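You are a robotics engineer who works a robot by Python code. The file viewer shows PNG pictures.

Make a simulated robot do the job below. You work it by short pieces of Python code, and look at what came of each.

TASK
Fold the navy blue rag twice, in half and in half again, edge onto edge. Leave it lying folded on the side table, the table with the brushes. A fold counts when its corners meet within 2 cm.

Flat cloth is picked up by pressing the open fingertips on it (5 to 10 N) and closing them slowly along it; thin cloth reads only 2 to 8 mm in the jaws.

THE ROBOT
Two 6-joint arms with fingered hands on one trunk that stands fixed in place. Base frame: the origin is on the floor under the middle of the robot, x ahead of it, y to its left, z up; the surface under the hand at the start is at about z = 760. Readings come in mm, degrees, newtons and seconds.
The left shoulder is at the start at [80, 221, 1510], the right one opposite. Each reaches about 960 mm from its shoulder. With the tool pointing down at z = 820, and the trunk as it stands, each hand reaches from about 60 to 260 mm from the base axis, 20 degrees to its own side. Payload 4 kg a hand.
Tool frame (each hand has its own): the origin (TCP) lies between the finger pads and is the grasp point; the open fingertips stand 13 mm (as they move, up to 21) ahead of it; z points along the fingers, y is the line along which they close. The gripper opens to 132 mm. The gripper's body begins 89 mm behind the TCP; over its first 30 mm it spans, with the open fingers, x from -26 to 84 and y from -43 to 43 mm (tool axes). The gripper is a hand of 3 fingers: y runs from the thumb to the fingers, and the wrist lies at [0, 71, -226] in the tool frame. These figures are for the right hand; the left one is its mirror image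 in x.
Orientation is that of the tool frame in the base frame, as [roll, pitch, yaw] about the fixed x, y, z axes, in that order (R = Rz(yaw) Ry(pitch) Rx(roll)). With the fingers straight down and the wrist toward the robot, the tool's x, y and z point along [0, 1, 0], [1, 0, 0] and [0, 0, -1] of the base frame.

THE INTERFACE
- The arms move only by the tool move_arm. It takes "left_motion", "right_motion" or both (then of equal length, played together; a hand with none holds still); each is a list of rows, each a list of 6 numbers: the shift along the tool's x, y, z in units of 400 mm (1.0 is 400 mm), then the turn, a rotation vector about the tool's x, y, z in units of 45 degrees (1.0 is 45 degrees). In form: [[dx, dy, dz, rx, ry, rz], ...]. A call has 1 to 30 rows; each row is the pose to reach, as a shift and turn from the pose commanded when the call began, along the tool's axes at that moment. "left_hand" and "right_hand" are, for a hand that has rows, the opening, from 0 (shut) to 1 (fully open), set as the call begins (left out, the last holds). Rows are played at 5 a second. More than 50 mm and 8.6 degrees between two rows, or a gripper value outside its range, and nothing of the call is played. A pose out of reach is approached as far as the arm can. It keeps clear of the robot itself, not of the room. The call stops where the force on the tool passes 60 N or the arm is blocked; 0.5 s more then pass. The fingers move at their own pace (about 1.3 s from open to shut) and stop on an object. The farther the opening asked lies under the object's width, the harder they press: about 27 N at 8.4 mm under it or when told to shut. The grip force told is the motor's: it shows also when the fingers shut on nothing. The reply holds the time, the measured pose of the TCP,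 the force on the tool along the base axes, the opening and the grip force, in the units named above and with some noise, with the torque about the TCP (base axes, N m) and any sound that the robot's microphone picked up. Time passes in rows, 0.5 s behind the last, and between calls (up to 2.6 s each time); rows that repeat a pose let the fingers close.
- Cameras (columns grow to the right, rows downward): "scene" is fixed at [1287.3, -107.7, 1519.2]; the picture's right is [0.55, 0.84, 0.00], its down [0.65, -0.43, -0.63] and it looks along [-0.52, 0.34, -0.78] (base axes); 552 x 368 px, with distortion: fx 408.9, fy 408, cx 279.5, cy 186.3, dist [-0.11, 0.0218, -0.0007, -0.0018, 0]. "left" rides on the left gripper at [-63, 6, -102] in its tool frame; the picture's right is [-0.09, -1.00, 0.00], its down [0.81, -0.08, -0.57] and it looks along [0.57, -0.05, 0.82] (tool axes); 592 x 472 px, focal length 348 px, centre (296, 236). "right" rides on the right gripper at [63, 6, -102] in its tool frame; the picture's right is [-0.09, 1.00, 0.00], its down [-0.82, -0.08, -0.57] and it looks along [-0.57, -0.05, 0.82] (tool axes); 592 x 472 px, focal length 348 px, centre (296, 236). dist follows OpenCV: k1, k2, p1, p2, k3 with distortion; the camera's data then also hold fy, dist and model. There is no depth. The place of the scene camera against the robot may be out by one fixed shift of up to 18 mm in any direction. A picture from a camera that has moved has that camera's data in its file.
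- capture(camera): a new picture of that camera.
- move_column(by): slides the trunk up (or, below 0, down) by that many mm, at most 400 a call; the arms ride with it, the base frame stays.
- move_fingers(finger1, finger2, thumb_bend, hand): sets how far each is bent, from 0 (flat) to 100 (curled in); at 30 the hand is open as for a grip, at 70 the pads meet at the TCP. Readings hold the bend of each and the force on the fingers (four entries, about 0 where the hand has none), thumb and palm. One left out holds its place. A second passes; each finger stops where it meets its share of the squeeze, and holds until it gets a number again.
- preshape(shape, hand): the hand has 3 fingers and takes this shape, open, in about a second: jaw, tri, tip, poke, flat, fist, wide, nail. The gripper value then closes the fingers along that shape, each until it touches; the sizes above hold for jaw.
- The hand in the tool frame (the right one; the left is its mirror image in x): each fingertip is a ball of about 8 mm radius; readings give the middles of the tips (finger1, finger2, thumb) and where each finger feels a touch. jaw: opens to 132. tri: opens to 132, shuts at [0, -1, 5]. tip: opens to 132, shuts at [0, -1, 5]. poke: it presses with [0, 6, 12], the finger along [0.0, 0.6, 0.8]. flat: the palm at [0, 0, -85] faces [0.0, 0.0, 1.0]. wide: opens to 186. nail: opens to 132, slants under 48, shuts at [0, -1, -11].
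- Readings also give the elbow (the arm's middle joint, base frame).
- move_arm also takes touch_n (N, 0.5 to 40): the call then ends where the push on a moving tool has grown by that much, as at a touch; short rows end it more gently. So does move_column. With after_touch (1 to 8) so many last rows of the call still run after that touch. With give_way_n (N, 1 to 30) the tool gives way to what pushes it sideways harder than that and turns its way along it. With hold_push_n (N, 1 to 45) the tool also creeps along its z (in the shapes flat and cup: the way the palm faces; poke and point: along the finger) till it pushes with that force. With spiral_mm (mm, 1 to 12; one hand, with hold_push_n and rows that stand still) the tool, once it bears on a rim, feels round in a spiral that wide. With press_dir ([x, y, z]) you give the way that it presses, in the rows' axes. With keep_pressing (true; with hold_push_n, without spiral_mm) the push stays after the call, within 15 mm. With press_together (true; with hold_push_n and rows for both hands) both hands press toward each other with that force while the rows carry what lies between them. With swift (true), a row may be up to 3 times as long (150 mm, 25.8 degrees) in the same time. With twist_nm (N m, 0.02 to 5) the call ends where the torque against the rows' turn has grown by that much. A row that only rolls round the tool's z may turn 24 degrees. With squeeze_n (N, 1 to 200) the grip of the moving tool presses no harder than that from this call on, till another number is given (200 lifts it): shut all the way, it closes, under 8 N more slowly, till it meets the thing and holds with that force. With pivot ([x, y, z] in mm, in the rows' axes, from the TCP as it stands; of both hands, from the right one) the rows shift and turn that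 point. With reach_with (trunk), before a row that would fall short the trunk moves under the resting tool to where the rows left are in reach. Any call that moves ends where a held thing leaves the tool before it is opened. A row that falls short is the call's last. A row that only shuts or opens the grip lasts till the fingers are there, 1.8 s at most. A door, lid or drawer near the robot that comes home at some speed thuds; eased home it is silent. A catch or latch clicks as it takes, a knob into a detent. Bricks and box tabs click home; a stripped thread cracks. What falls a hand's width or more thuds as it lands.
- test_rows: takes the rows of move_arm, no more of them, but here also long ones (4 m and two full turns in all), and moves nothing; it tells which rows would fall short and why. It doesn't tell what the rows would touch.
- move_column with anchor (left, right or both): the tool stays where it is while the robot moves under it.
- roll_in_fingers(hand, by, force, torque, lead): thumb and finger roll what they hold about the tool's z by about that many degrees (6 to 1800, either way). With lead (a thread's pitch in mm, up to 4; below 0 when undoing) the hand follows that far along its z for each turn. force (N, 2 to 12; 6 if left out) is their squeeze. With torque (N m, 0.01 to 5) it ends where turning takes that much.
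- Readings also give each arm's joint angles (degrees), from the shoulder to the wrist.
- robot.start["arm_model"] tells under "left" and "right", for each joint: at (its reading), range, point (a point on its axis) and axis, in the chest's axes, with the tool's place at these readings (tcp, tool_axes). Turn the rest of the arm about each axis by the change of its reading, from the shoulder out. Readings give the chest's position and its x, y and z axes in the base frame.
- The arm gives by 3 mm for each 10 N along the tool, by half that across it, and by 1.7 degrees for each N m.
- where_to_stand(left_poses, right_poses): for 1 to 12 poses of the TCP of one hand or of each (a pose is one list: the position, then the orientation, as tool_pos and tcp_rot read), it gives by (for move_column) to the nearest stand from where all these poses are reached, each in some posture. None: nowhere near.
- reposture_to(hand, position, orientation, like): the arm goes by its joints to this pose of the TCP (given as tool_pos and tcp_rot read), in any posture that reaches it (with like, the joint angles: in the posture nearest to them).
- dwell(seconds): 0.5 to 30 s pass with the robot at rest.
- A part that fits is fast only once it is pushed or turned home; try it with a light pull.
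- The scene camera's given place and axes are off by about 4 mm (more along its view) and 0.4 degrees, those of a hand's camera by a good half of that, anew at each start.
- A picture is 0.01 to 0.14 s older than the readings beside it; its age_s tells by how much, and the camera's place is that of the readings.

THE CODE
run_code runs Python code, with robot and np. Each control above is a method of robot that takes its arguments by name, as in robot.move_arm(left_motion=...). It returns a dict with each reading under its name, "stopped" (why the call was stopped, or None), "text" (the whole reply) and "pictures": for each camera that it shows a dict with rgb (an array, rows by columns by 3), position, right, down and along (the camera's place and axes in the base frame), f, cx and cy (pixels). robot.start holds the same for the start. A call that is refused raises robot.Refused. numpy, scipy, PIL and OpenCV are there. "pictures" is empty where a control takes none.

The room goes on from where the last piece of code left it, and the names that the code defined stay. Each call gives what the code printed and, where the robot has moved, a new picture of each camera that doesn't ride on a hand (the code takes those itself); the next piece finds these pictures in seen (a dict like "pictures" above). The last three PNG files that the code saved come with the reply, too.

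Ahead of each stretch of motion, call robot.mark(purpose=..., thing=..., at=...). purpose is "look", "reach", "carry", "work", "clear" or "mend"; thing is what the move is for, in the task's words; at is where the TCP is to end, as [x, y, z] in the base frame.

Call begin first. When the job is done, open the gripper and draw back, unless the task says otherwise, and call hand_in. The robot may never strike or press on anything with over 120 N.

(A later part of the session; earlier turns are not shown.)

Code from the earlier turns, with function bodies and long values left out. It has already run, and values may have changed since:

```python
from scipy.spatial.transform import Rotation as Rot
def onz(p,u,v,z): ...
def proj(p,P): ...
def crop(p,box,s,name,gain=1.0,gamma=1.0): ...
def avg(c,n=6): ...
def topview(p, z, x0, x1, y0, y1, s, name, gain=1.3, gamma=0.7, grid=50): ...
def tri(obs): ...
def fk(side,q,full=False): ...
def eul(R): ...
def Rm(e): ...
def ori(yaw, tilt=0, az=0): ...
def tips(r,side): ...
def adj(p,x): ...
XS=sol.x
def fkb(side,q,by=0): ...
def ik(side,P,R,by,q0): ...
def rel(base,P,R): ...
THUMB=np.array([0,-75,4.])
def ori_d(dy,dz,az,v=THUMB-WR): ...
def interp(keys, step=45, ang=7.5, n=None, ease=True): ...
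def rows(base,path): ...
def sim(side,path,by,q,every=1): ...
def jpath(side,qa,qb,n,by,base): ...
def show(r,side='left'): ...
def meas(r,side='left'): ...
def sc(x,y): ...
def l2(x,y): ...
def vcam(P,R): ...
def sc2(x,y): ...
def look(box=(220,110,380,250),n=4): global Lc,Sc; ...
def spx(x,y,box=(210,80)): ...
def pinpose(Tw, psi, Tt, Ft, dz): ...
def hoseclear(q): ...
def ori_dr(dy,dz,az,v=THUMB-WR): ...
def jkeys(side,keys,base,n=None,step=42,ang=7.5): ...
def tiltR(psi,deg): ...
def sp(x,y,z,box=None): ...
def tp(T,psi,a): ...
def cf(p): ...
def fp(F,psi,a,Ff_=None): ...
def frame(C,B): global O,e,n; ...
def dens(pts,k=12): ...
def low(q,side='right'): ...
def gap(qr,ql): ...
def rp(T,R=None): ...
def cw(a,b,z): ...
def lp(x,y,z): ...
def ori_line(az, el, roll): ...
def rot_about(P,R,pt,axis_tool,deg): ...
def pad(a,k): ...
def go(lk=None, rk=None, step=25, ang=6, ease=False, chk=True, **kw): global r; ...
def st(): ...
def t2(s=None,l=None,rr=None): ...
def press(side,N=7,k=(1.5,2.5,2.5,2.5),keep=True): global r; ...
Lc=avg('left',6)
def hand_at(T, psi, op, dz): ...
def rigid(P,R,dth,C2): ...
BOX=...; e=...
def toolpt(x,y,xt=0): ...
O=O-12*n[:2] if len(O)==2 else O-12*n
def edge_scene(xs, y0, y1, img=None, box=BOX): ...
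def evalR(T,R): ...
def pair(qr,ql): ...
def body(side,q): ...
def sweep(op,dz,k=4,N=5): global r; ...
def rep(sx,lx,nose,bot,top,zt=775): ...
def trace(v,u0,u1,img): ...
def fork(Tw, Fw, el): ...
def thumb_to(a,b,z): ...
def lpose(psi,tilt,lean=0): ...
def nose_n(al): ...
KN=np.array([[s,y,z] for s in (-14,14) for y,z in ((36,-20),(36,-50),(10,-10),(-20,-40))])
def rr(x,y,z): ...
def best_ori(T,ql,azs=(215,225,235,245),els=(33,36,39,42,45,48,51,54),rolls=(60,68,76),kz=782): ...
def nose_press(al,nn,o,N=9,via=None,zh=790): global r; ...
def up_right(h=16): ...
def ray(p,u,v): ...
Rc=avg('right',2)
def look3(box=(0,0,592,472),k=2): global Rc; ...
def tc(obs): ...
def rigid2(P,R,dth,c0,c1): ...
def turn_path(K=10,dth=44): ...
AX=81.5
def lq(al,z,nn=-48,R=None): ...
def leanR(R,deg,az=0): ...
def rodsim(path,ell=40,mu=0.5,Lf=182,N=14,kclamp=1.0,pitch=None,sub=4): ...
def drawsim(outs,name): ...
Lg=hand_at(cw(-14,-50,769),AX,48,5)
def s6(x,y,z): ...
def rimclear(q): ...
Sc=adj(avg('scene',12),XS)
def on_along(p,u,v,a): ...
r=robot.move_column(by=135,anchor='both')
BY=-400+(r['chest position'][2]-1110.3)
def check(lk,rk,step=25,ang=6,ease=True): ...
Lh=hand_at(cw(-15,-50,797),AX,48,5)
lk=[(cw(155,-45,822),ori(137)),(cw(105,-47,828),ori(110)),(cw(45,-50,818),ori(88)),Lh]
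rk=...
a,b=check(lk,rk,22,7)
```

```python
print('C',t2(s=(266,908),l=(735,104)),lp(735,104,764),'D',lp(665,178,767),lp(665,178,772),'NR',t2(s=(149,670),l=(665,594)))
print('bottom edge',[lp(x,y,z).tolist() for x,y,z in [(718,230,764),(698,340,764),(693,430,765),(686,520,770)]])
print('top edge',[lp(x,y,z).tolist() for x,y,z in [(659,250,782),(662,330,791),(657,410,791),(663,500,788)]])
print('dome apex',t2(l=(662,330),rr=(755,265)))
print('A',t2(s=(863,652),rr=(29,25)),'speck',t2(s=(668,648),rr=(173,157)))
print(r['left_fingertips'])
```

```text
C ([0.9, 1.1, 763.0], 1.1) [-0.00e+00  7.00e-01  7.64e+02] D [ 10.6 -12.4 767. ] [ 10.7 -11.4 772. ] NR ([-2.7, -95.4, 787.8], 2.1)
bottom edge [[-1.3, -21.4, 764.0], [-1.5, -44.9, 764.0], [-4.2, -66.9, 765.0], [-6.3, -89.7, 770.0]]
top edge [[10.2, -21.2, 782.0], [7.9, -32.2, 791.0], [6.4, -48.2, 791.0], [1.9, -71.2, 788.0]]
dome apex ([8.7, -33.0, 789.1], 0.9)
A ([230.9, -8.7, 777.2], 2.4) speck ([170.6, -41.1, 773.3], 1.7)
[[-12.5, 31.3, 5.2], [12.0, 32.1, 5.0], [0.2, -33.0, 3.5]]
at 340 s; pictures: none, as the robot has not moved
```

```python
lk=[hand_at(cw(-13,-51,788),AX,48,5),hand_at(cw(-14,-49,779),AX,48,5),hand_at(cw(-15,-46.5,773),AX,48,5)]
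robot.mark(purpose="reach",thing="navy blue rag",at=[float(v) for v in lk[-1][0]+[0,0,-4]])
go(lk=lk,step=7)
press('left',N=4,k=(1.5,2,2),keep=False); print(r['left_finger forces'])
look3()
```

```text
rows 4 err 0.0 gap 28.0 hose 202.0 low 836.0
t 341.0 None L [[50.4, -34.5, 778.5], [51.3, -59.0, 778.6], [-13.7, -47.4, 774.2]] [-0.5, 0.1, -0.4] R thumb [109.8, -136.3, 788.9] [-0.1, 0.1, 0.0]
t 341.9 None L [[49.8, -34.4, 775.1], [50.6, -58.9, 775.2], [-14.4, -47.2, 771.0]] [-0.9, -0.9, 5.4] R thumb [109.6, -136.8, 789.2] [0.0, -0.4, 0.1]
[0.0, 0.0, 0.0, 0.0, 5.0, 0.1]
at 342 s; pictures: scene, b.png, c.png, a.png
```

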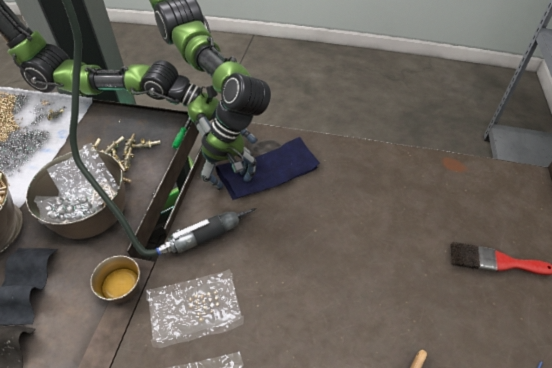

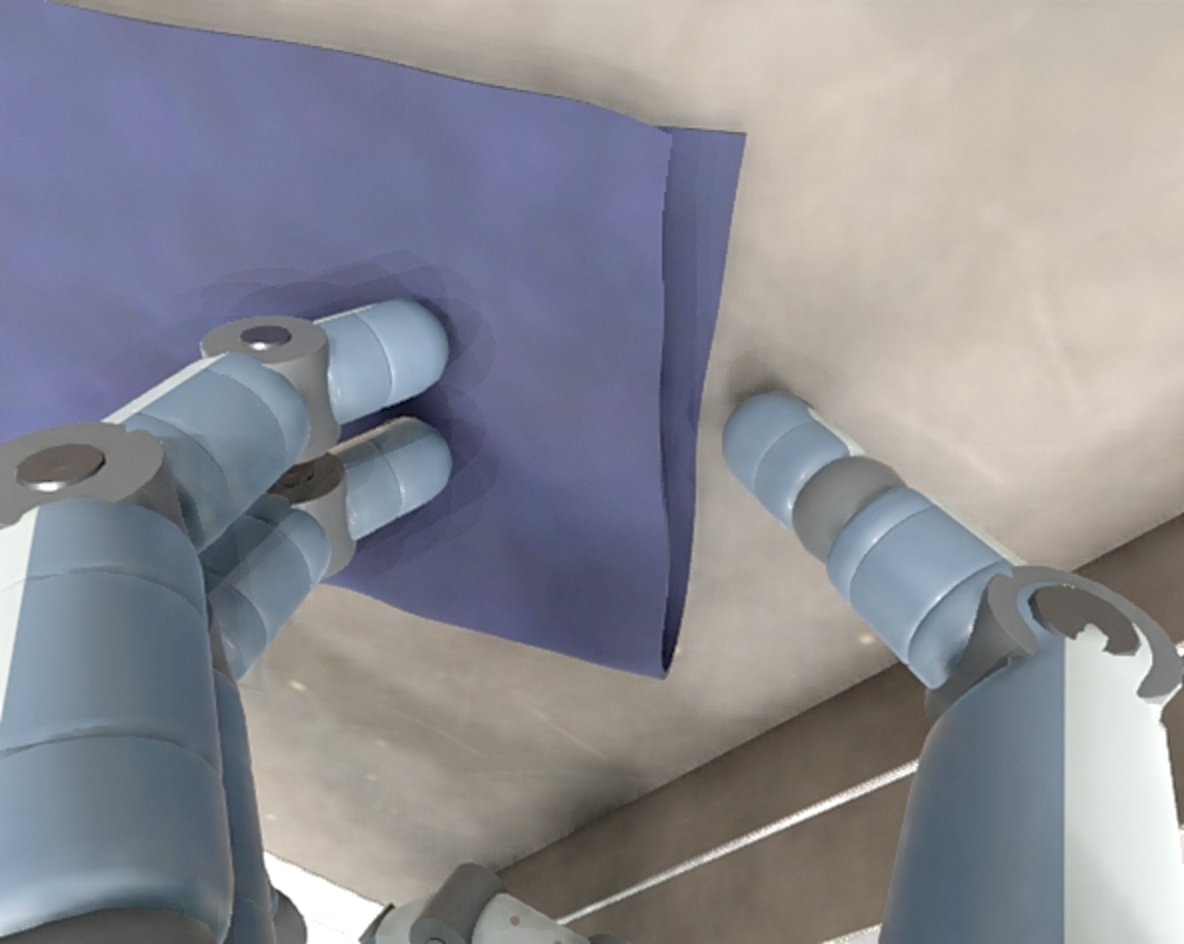

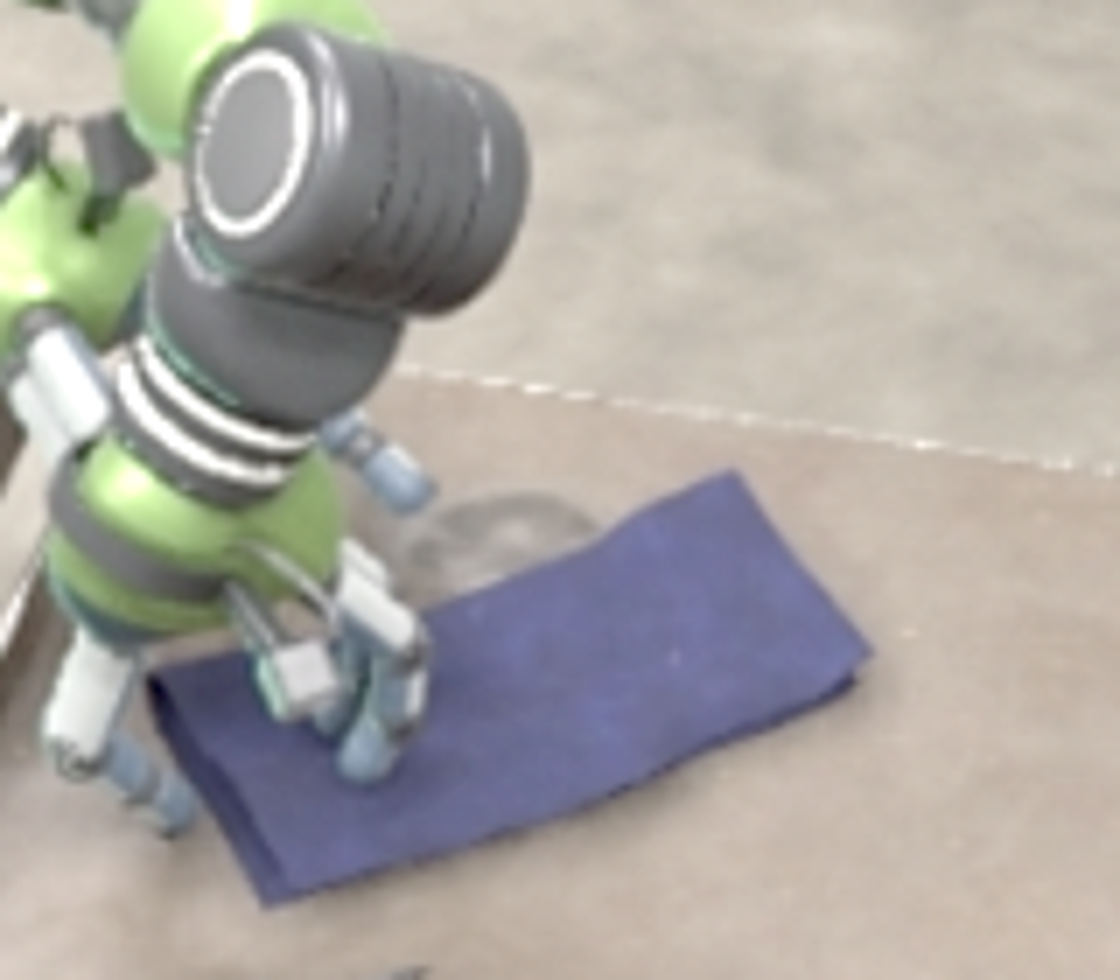

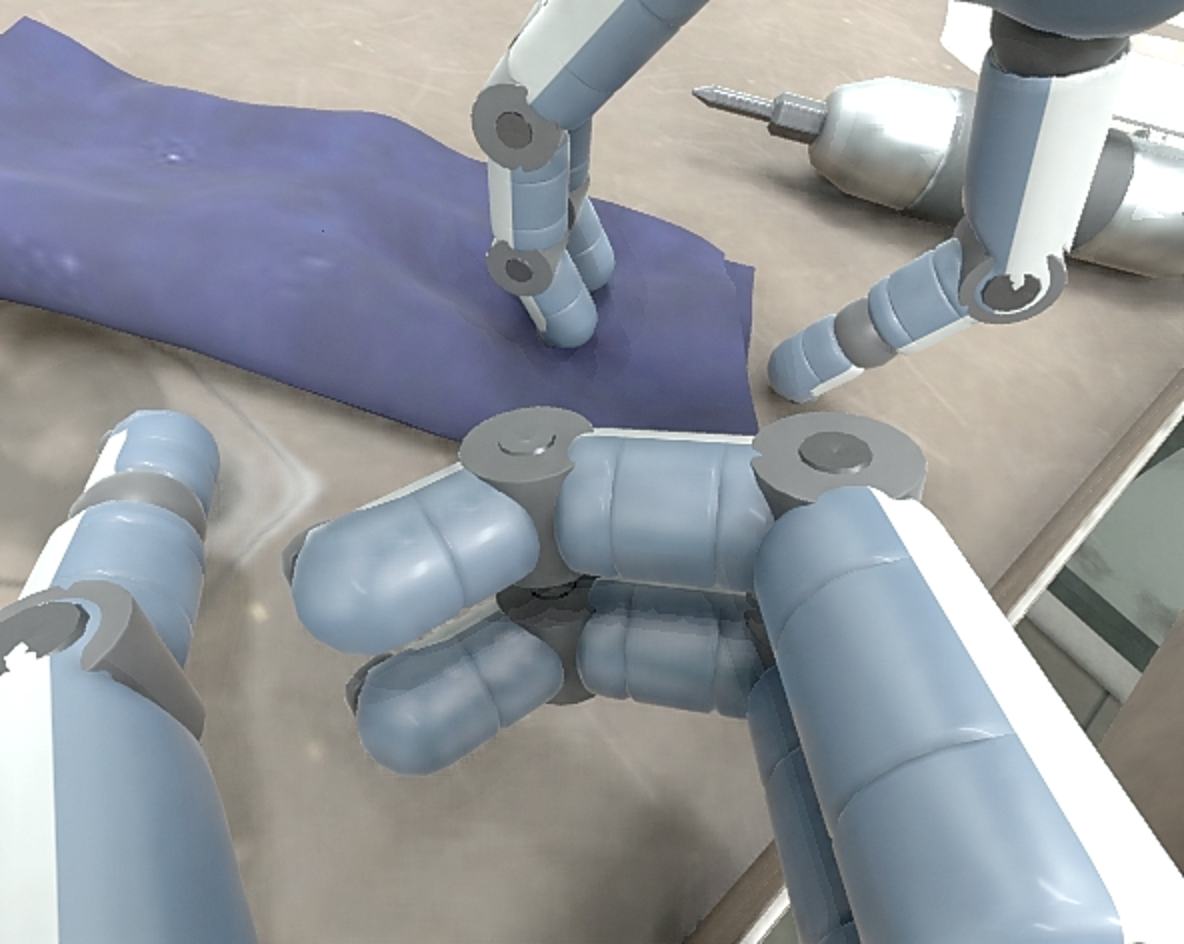

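```python
P,R=meas(r,'left'); T=tips(r,'left')[2]
def tip_about(P,R,T,deg):
    # positive: fingers go lower than before
    Q=Rot.from_rotvec(R[:,0]*np.radians(deg)).as_matrix(); return (T+Q@(P-T),Q@R)
k=tip_about(P,R,T,1.3); print(((k[0]+k[1]@np.array(r['left_fingertips'][0]))-tips(r,'left')[0]).round(2))
r=robot.move_arm(left_motion=rows((P,R),[k,k])); st(); print(r['left_finger forces'])
```

```text
[ 0.02  0.07 -1.46]
t 342.8 None L [[49.8, -33.1, 773.8], [50.5, -57.6, 774.0], [-14.5, -45.7, 770.8]] [-1.3, 0.6, 6.4] R thumb [109.7, -136.6, 789.2] [-0.2, 0.2, 0.4]
[0.0, 0.1, 0.0, 0.1, 4.7, 0.0]
at 343 s; pictures: scene
```

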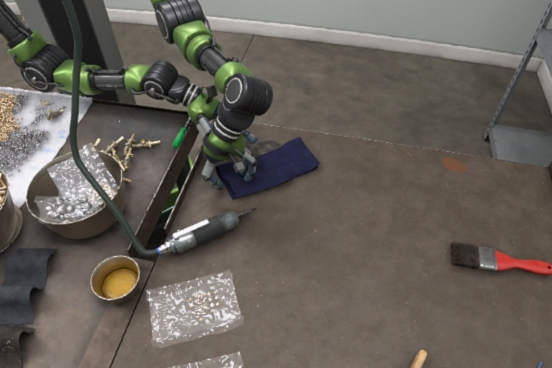

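```python
r=robot.dwell(seconds=0.6); print(r['text'][:900]); look3((400,60,592,240),5)
crop(Rc,(220,80,440,240),5,'a.png',1.5,0.62)
```

```text
t: 343.4
left_tool_pos: [720.4, 150.7, 777.0]
left_tcp_rot: [176.0, 0.2, 171.6]
left_contact_force: [-0.3, 0.7, 5.1]
left_mean force: [-1.19, 0.58, 6.09]
left_moment: [-0.14, 0.08, -0.01]
left_grip_width: 48.0
left_finger_force: 0.1
left_shape: jaw
left_bend: [55.0, 55.0, 55.0]
left_finger forces: [0.0, 0.0, 0.0, 0.0, 5.0, 0.0]
left_fingertips: [[-12.5, 31.3, 5.2], [11.5, 33.0, 4.5], [0.2, -33.0, 3.5]]
left_touch: [-, -, [1.1, -35.6, 14.2]]
left_joint angles: [-1.4, 47.0, 0.0, 48.2, 36.2, -98.1, 87.3]
left_elbow: [379.8, 212.5, 1014.3]
right_tool_pos: [648.5, 181.5, 810.4]
right_tcp_rot: [144.0, -63.2, 39.5]
right_contact_force: [0.1, -0.3, 0.7]
right_mean force: [-0.2, 0.0, -0.05]
right_moment: [-0.01, 0.03, 0.02]
right_grip_width: 57.9
right_finger_force: 0.2
right_shape: fingers
right_bend: [100.0, 100.0, 30.0]
right_finger forces: [0.0, 0.0, 0.0, 0.1, 0.0, 0.0]
right_fingertips: [[11
at 343 s; pictures: scene, b.png, c.png, a.png
```

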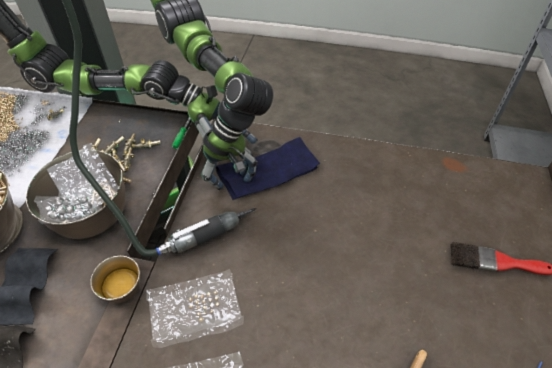

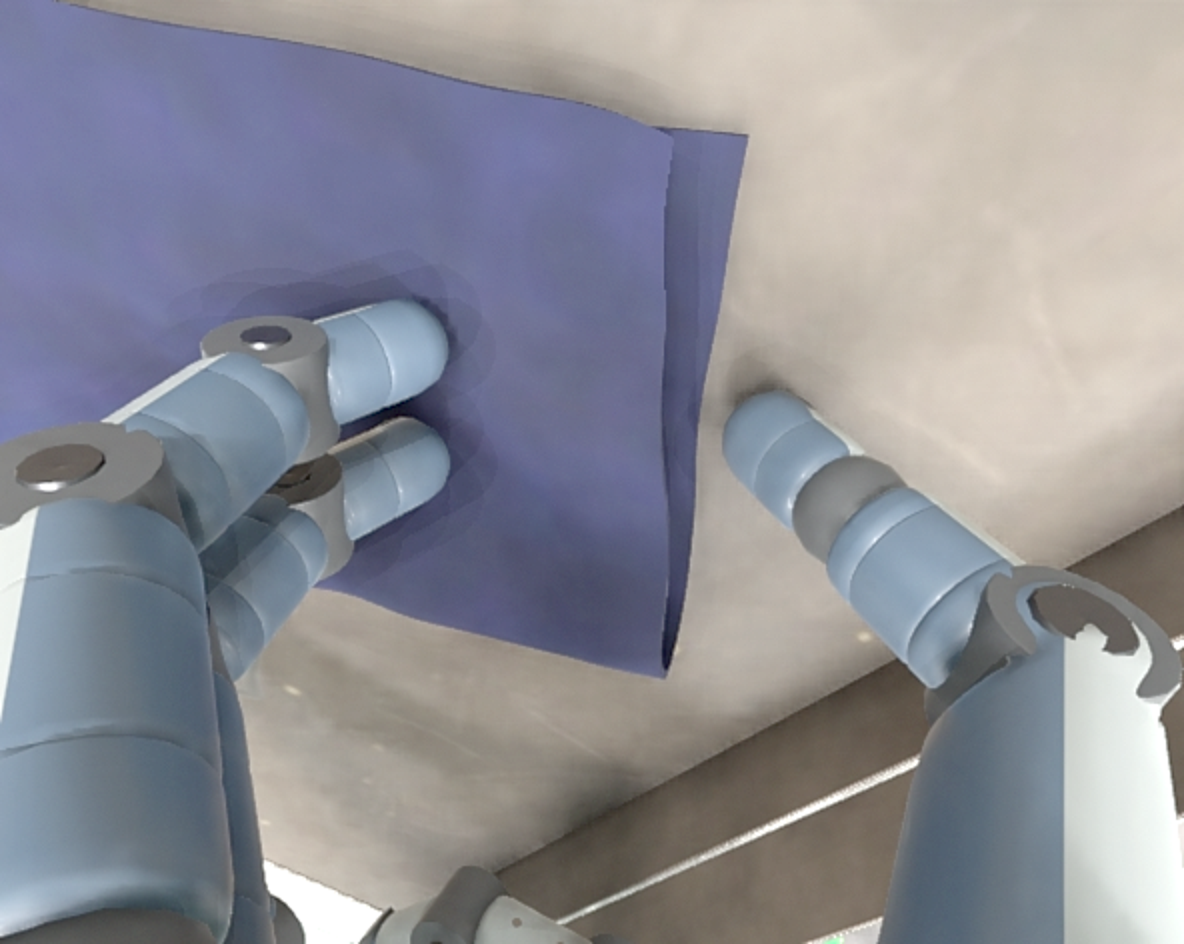

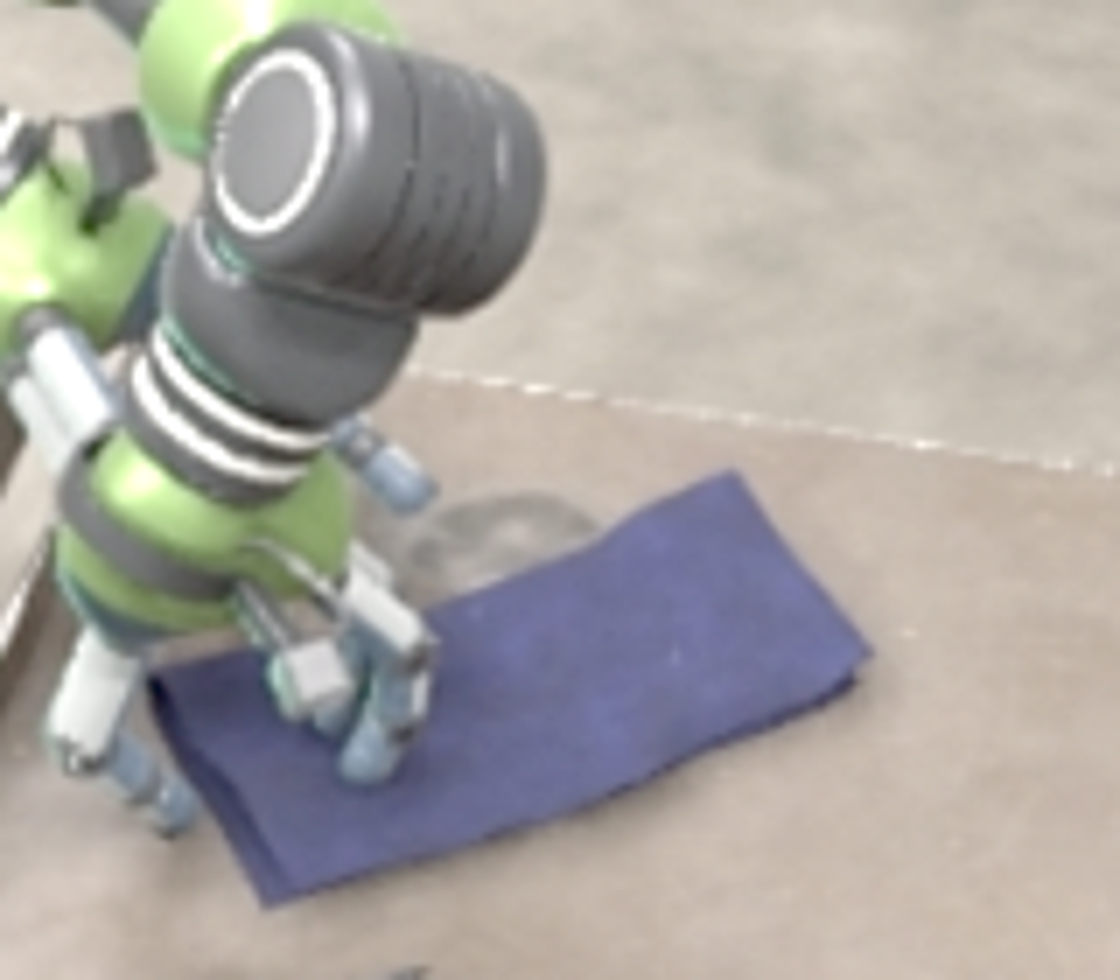

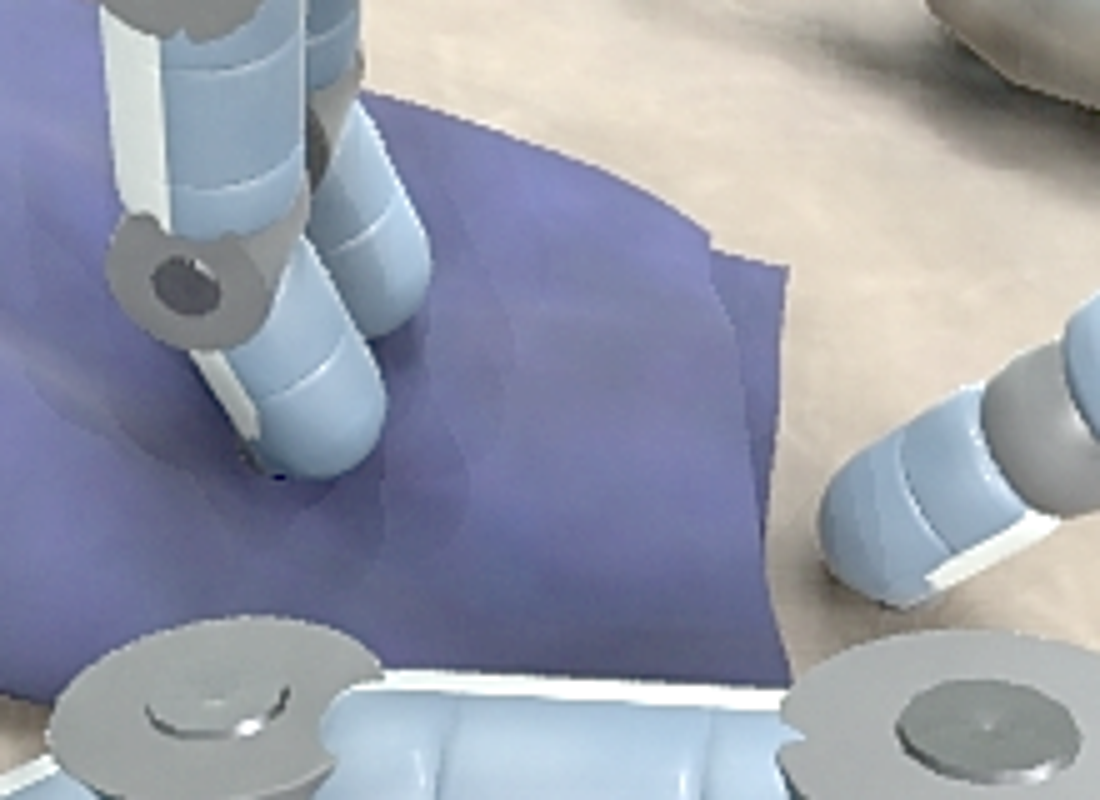

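```python
P,R=meas(r,'left'); k=tip_about(P,R,P+R@np.array([0,0,4.]),0.4)
robot.mark(purpose="reach",thing="navy blue rag",at=[float(v) for v in P+19*e])
path=[(k[0]+s*e+[0,0,0.05*s],k[1]) for s in (5,9,13,16,18,19,19,19,19)]
r=robot.move_arm(left_motion=rows((P,R),path),left_hand=0,squeeze_n=7); st(); print(r['left_grip_width'],r['left_finger forces'])
look3()
```

```text
t 345.8 None L [[46.2, -34.5, 771.6], [51.7, -58.6, 772.6], [24.4, -46.4, 771.1]] [0.4, 0.4, 5.1] R thumb [109.7, -136.5, 789.0] [1.1, -0.1, 0.2]
7.6 [0.0, 0.0, 0.0, 0.1, 0.0, 0.0]
at 346 s; pictures: scene, b.png, c.png, a.png
```

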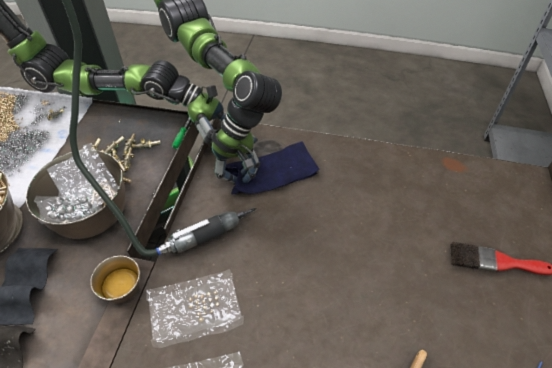

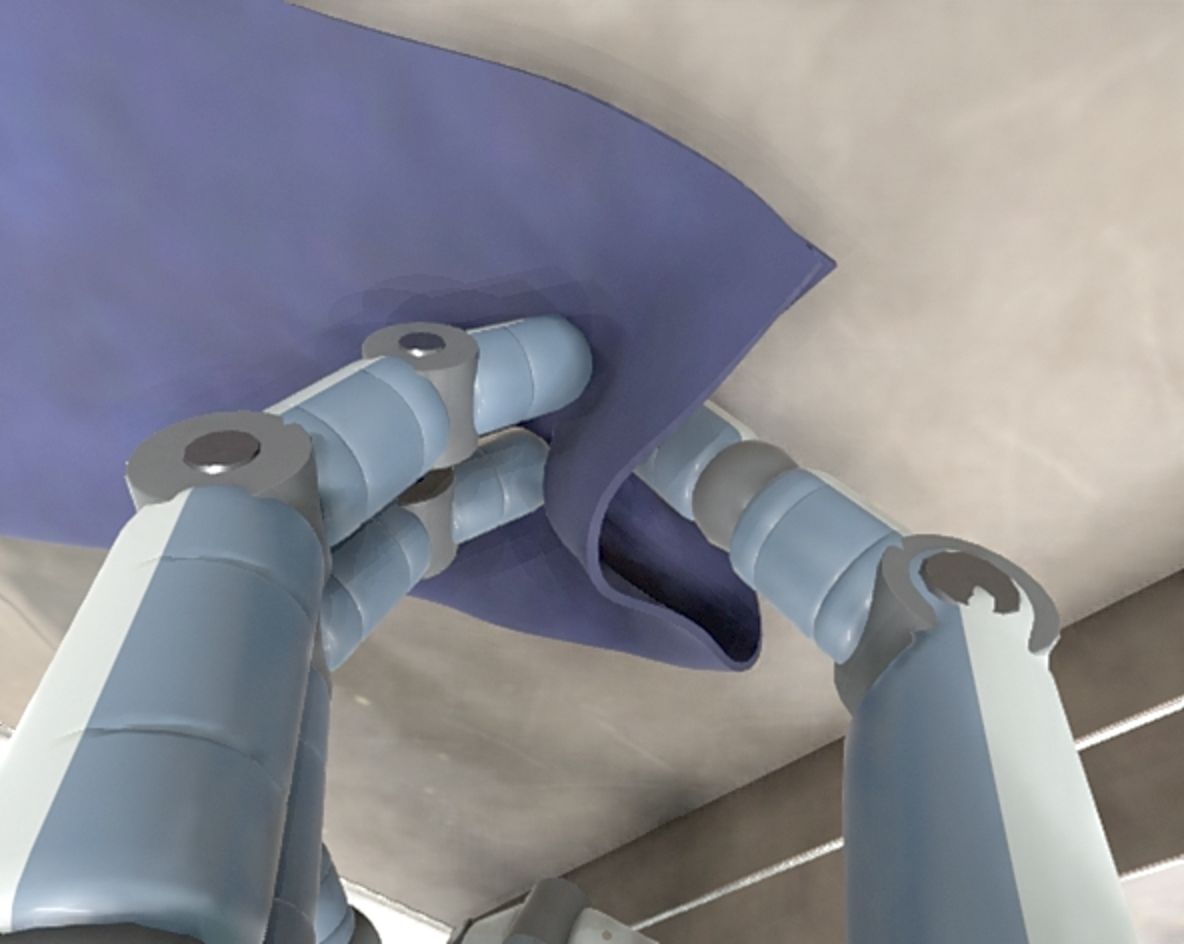

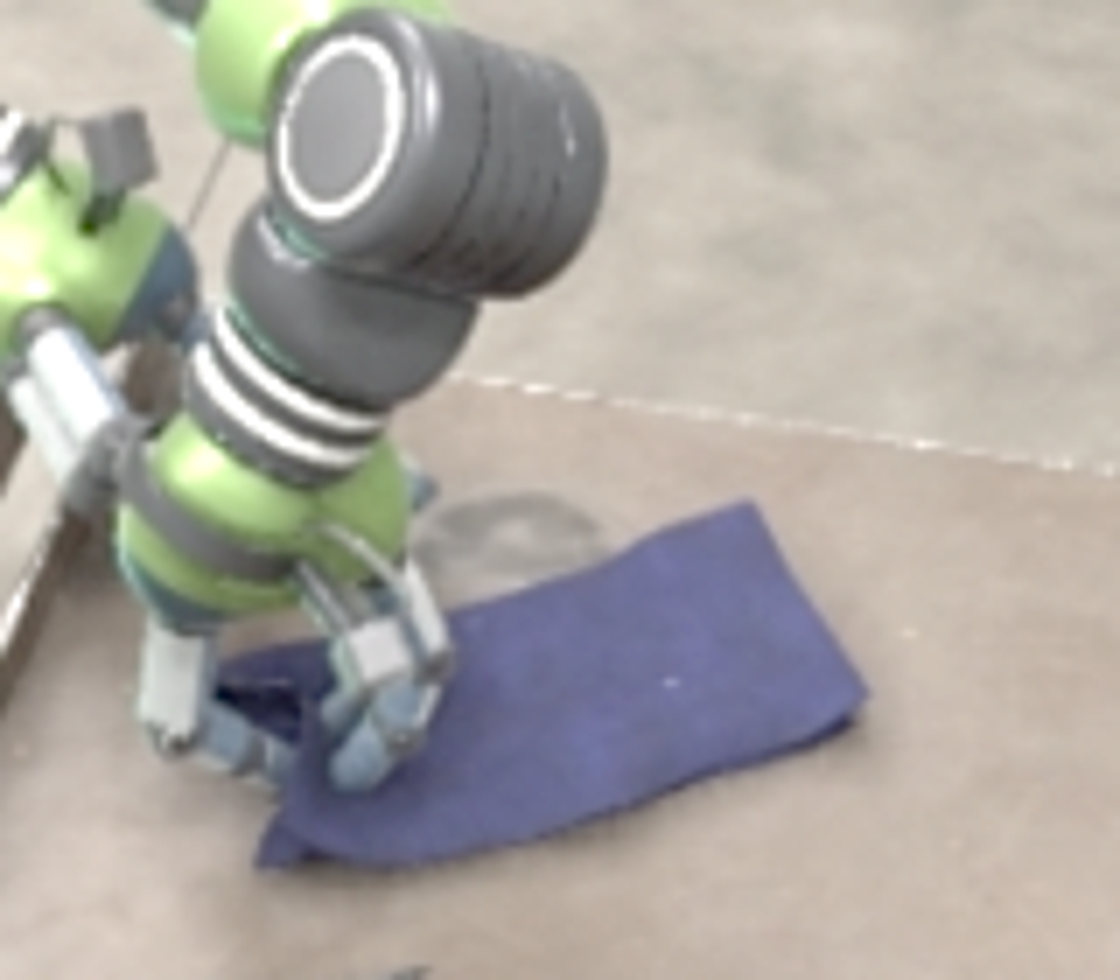

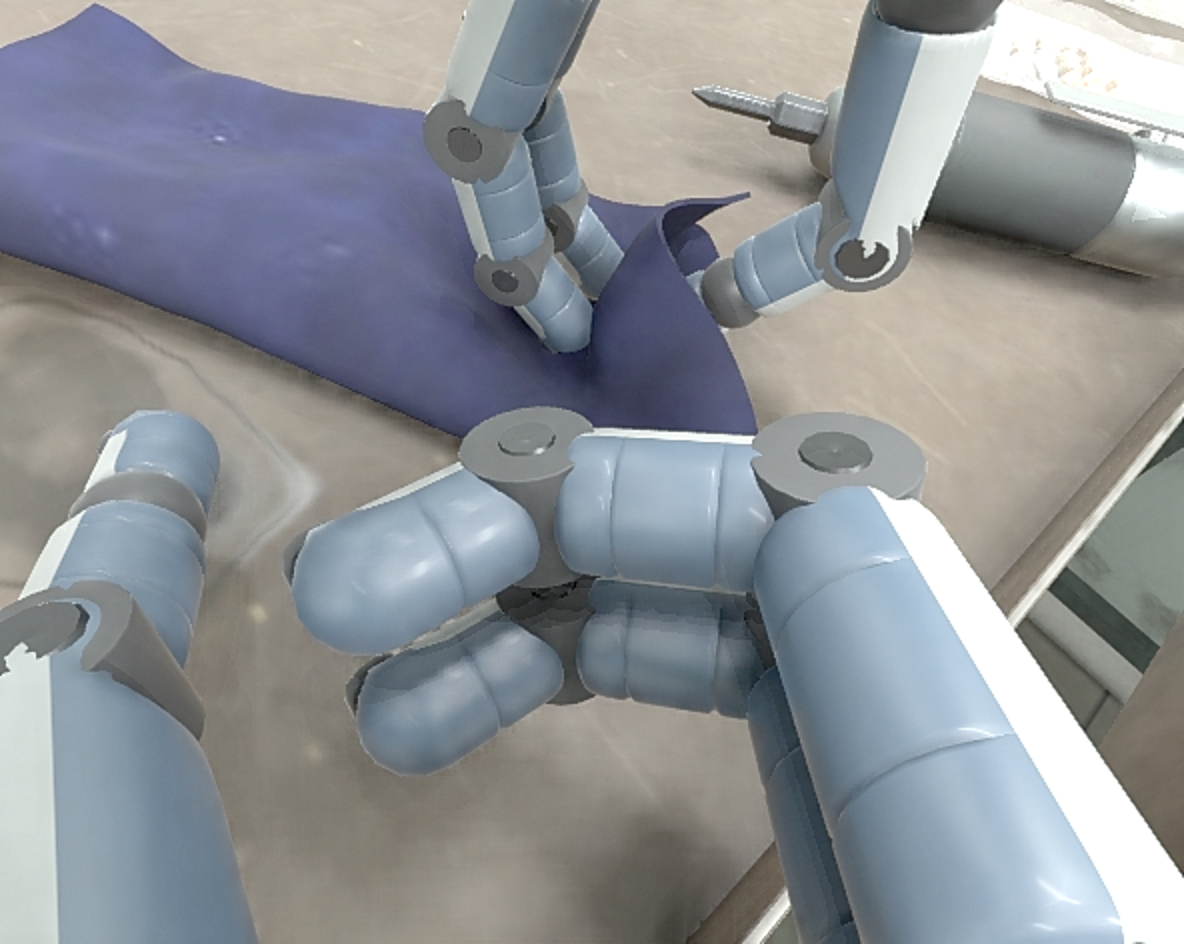

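```python
crop(Lc,(240,110,440,350),5,'b.png',2.0,0.6)
crop(Rc,(260,70,420,220),7,'a.png',2.0,0.6)
Sc=adj(avg('scene',10),XS); crop(Sc,(215,155,265,203),22,'c.png',2.6,0.75)
show(r,'left')
```

```text
t 345.8 stopped None
  tool_pos [722.0, 170.4, 776.5]
  tcp_rot [176.0, 0.2, 171.7]
  contact_force [0.4, 0.4, 5.1]
  grip_width 7.6
  finger_force 6.6
  finger forces [0.0, 0.0, 0.0, 0.1, 0.0, 0.0]
  fingertips [[-12.5, 7.7, 5.5], [11.6, 13.4, 4.8], [-0.5, -14.0, 4.4]]
  joint angles [0.3, 47.8, 0.0, 46.8, 36.0, -98.4, 85.6]
  elbow [386.1, 220.6, 1016.8]
  tips [[735.6, 176.6, 771.6], [712.5, 185.6, 772.6], [720.5, 156.8, 771.1]] chest [2.9, 0.6, 1242.8]
["left joints allow a turn about the tool's z of: [20.0, -70.0]"]
at 346 s; pictures: b.png, a.png, c.png
```

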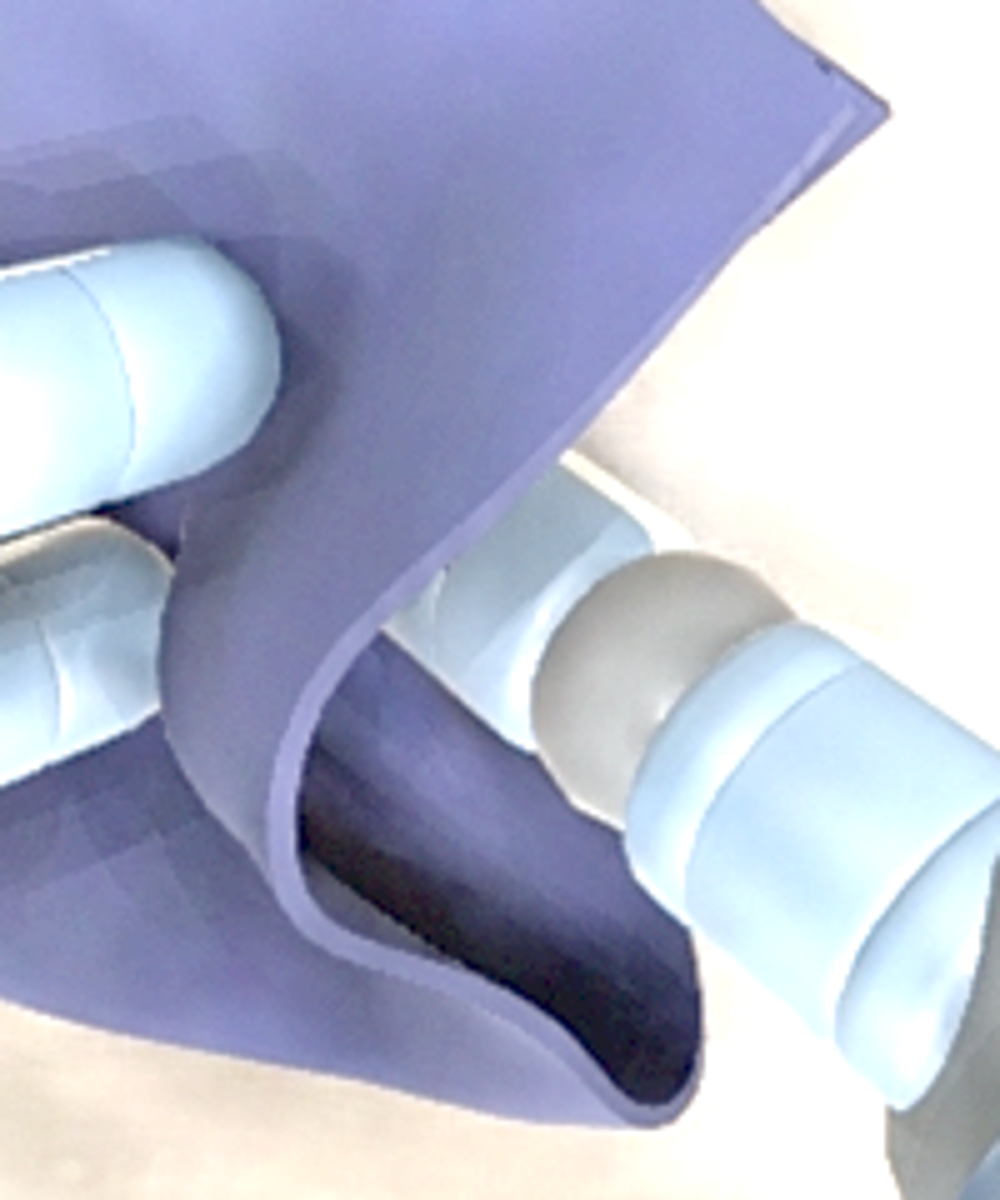

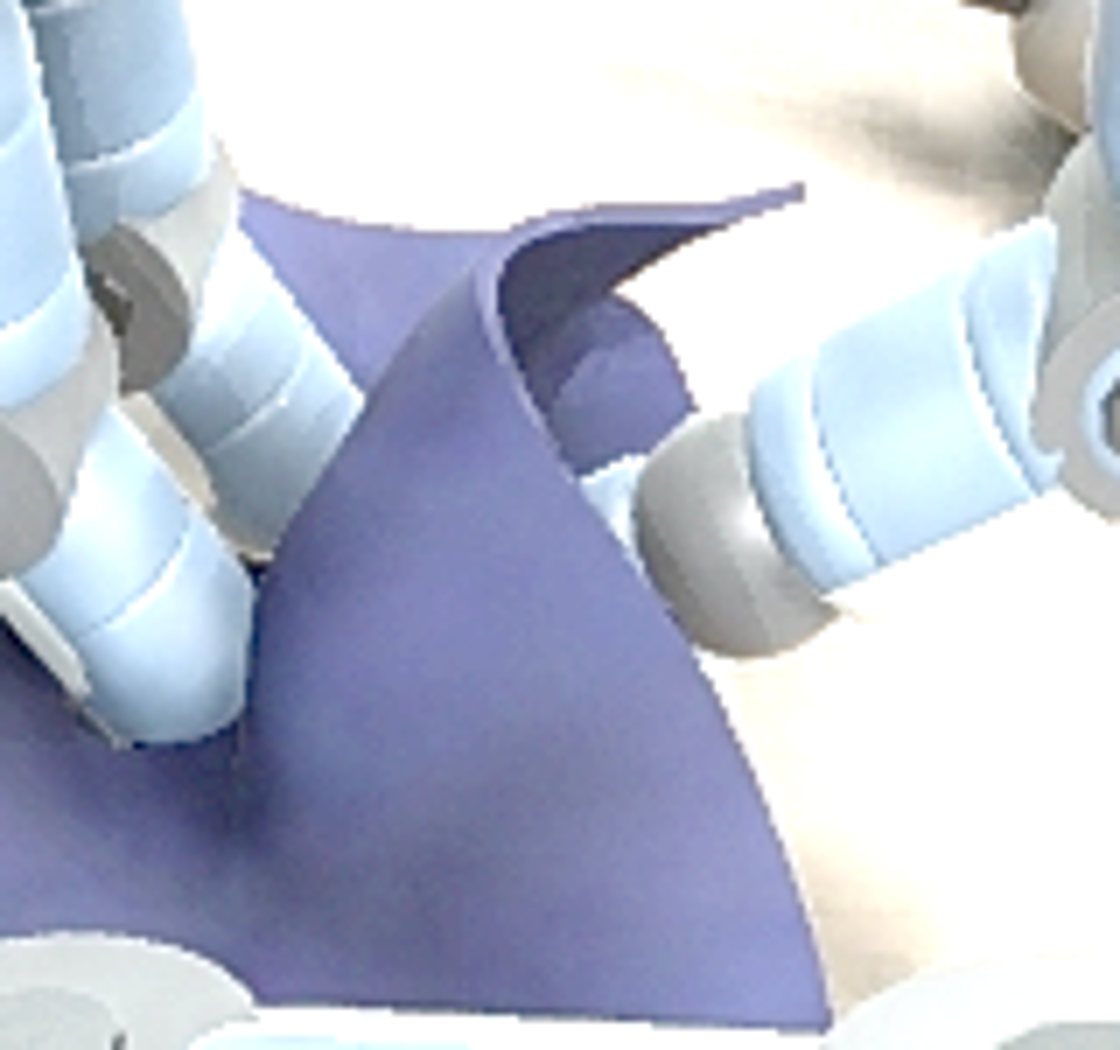

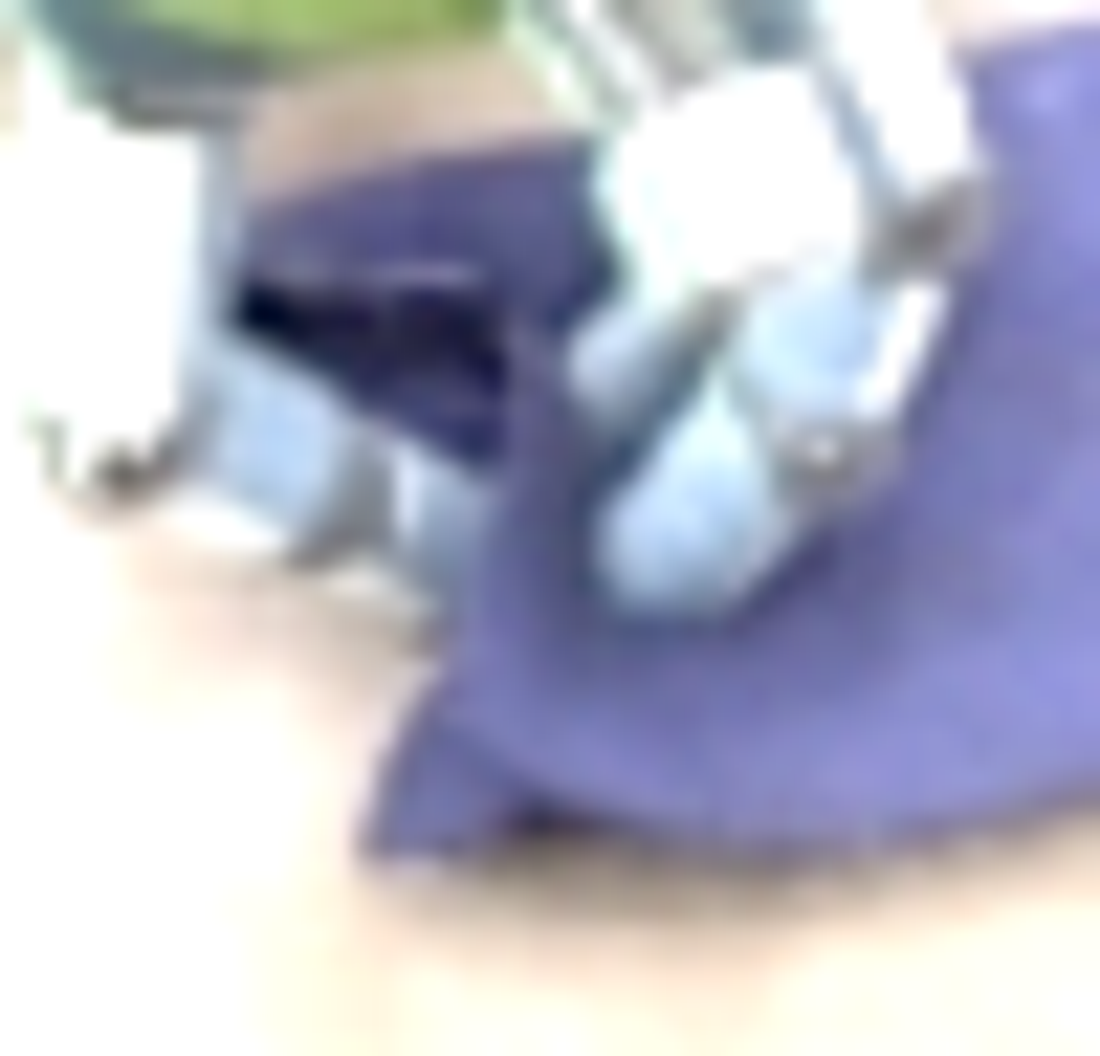

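```python
P,R=meas(r,'left'); LH=11
robot.mark(purpose="work",thing="navy blue rag",at=[float(v) for v in P+[0,0,26]+2*e])
path=[(P,R),(P,R),(P+[0,0,3],R),(P+[0,0,9],R),(P+[0,0,18]+1*e,R),(P+[0,0,26]+2*e,R)]
r=robot.move_arm(left_motion=rows((P,R),path),left_hand=0,squeeze_n=14)
st(); print(r['left_grip_width'],r['left_finger_force'],r['left_fingertips'])
look3()
```

```text
t 347.6 None L [[45.5, -35.8, 797.0], [48.3, -59.6, 795.7], [28.4, -47.3, 796.5]] [0.3, 0.9, 0.0] R thumb [109.8, -136.5, 789.0] [-0.1, -0.2, 1.6]
6.2 13.5 [[-11.4, 7.3, 3.5], [12.4, 10.1, 4.9], [0.1, -9.7, 2.9]]
at 348 s; pictures: scene, b.png, c.png, a.png
```

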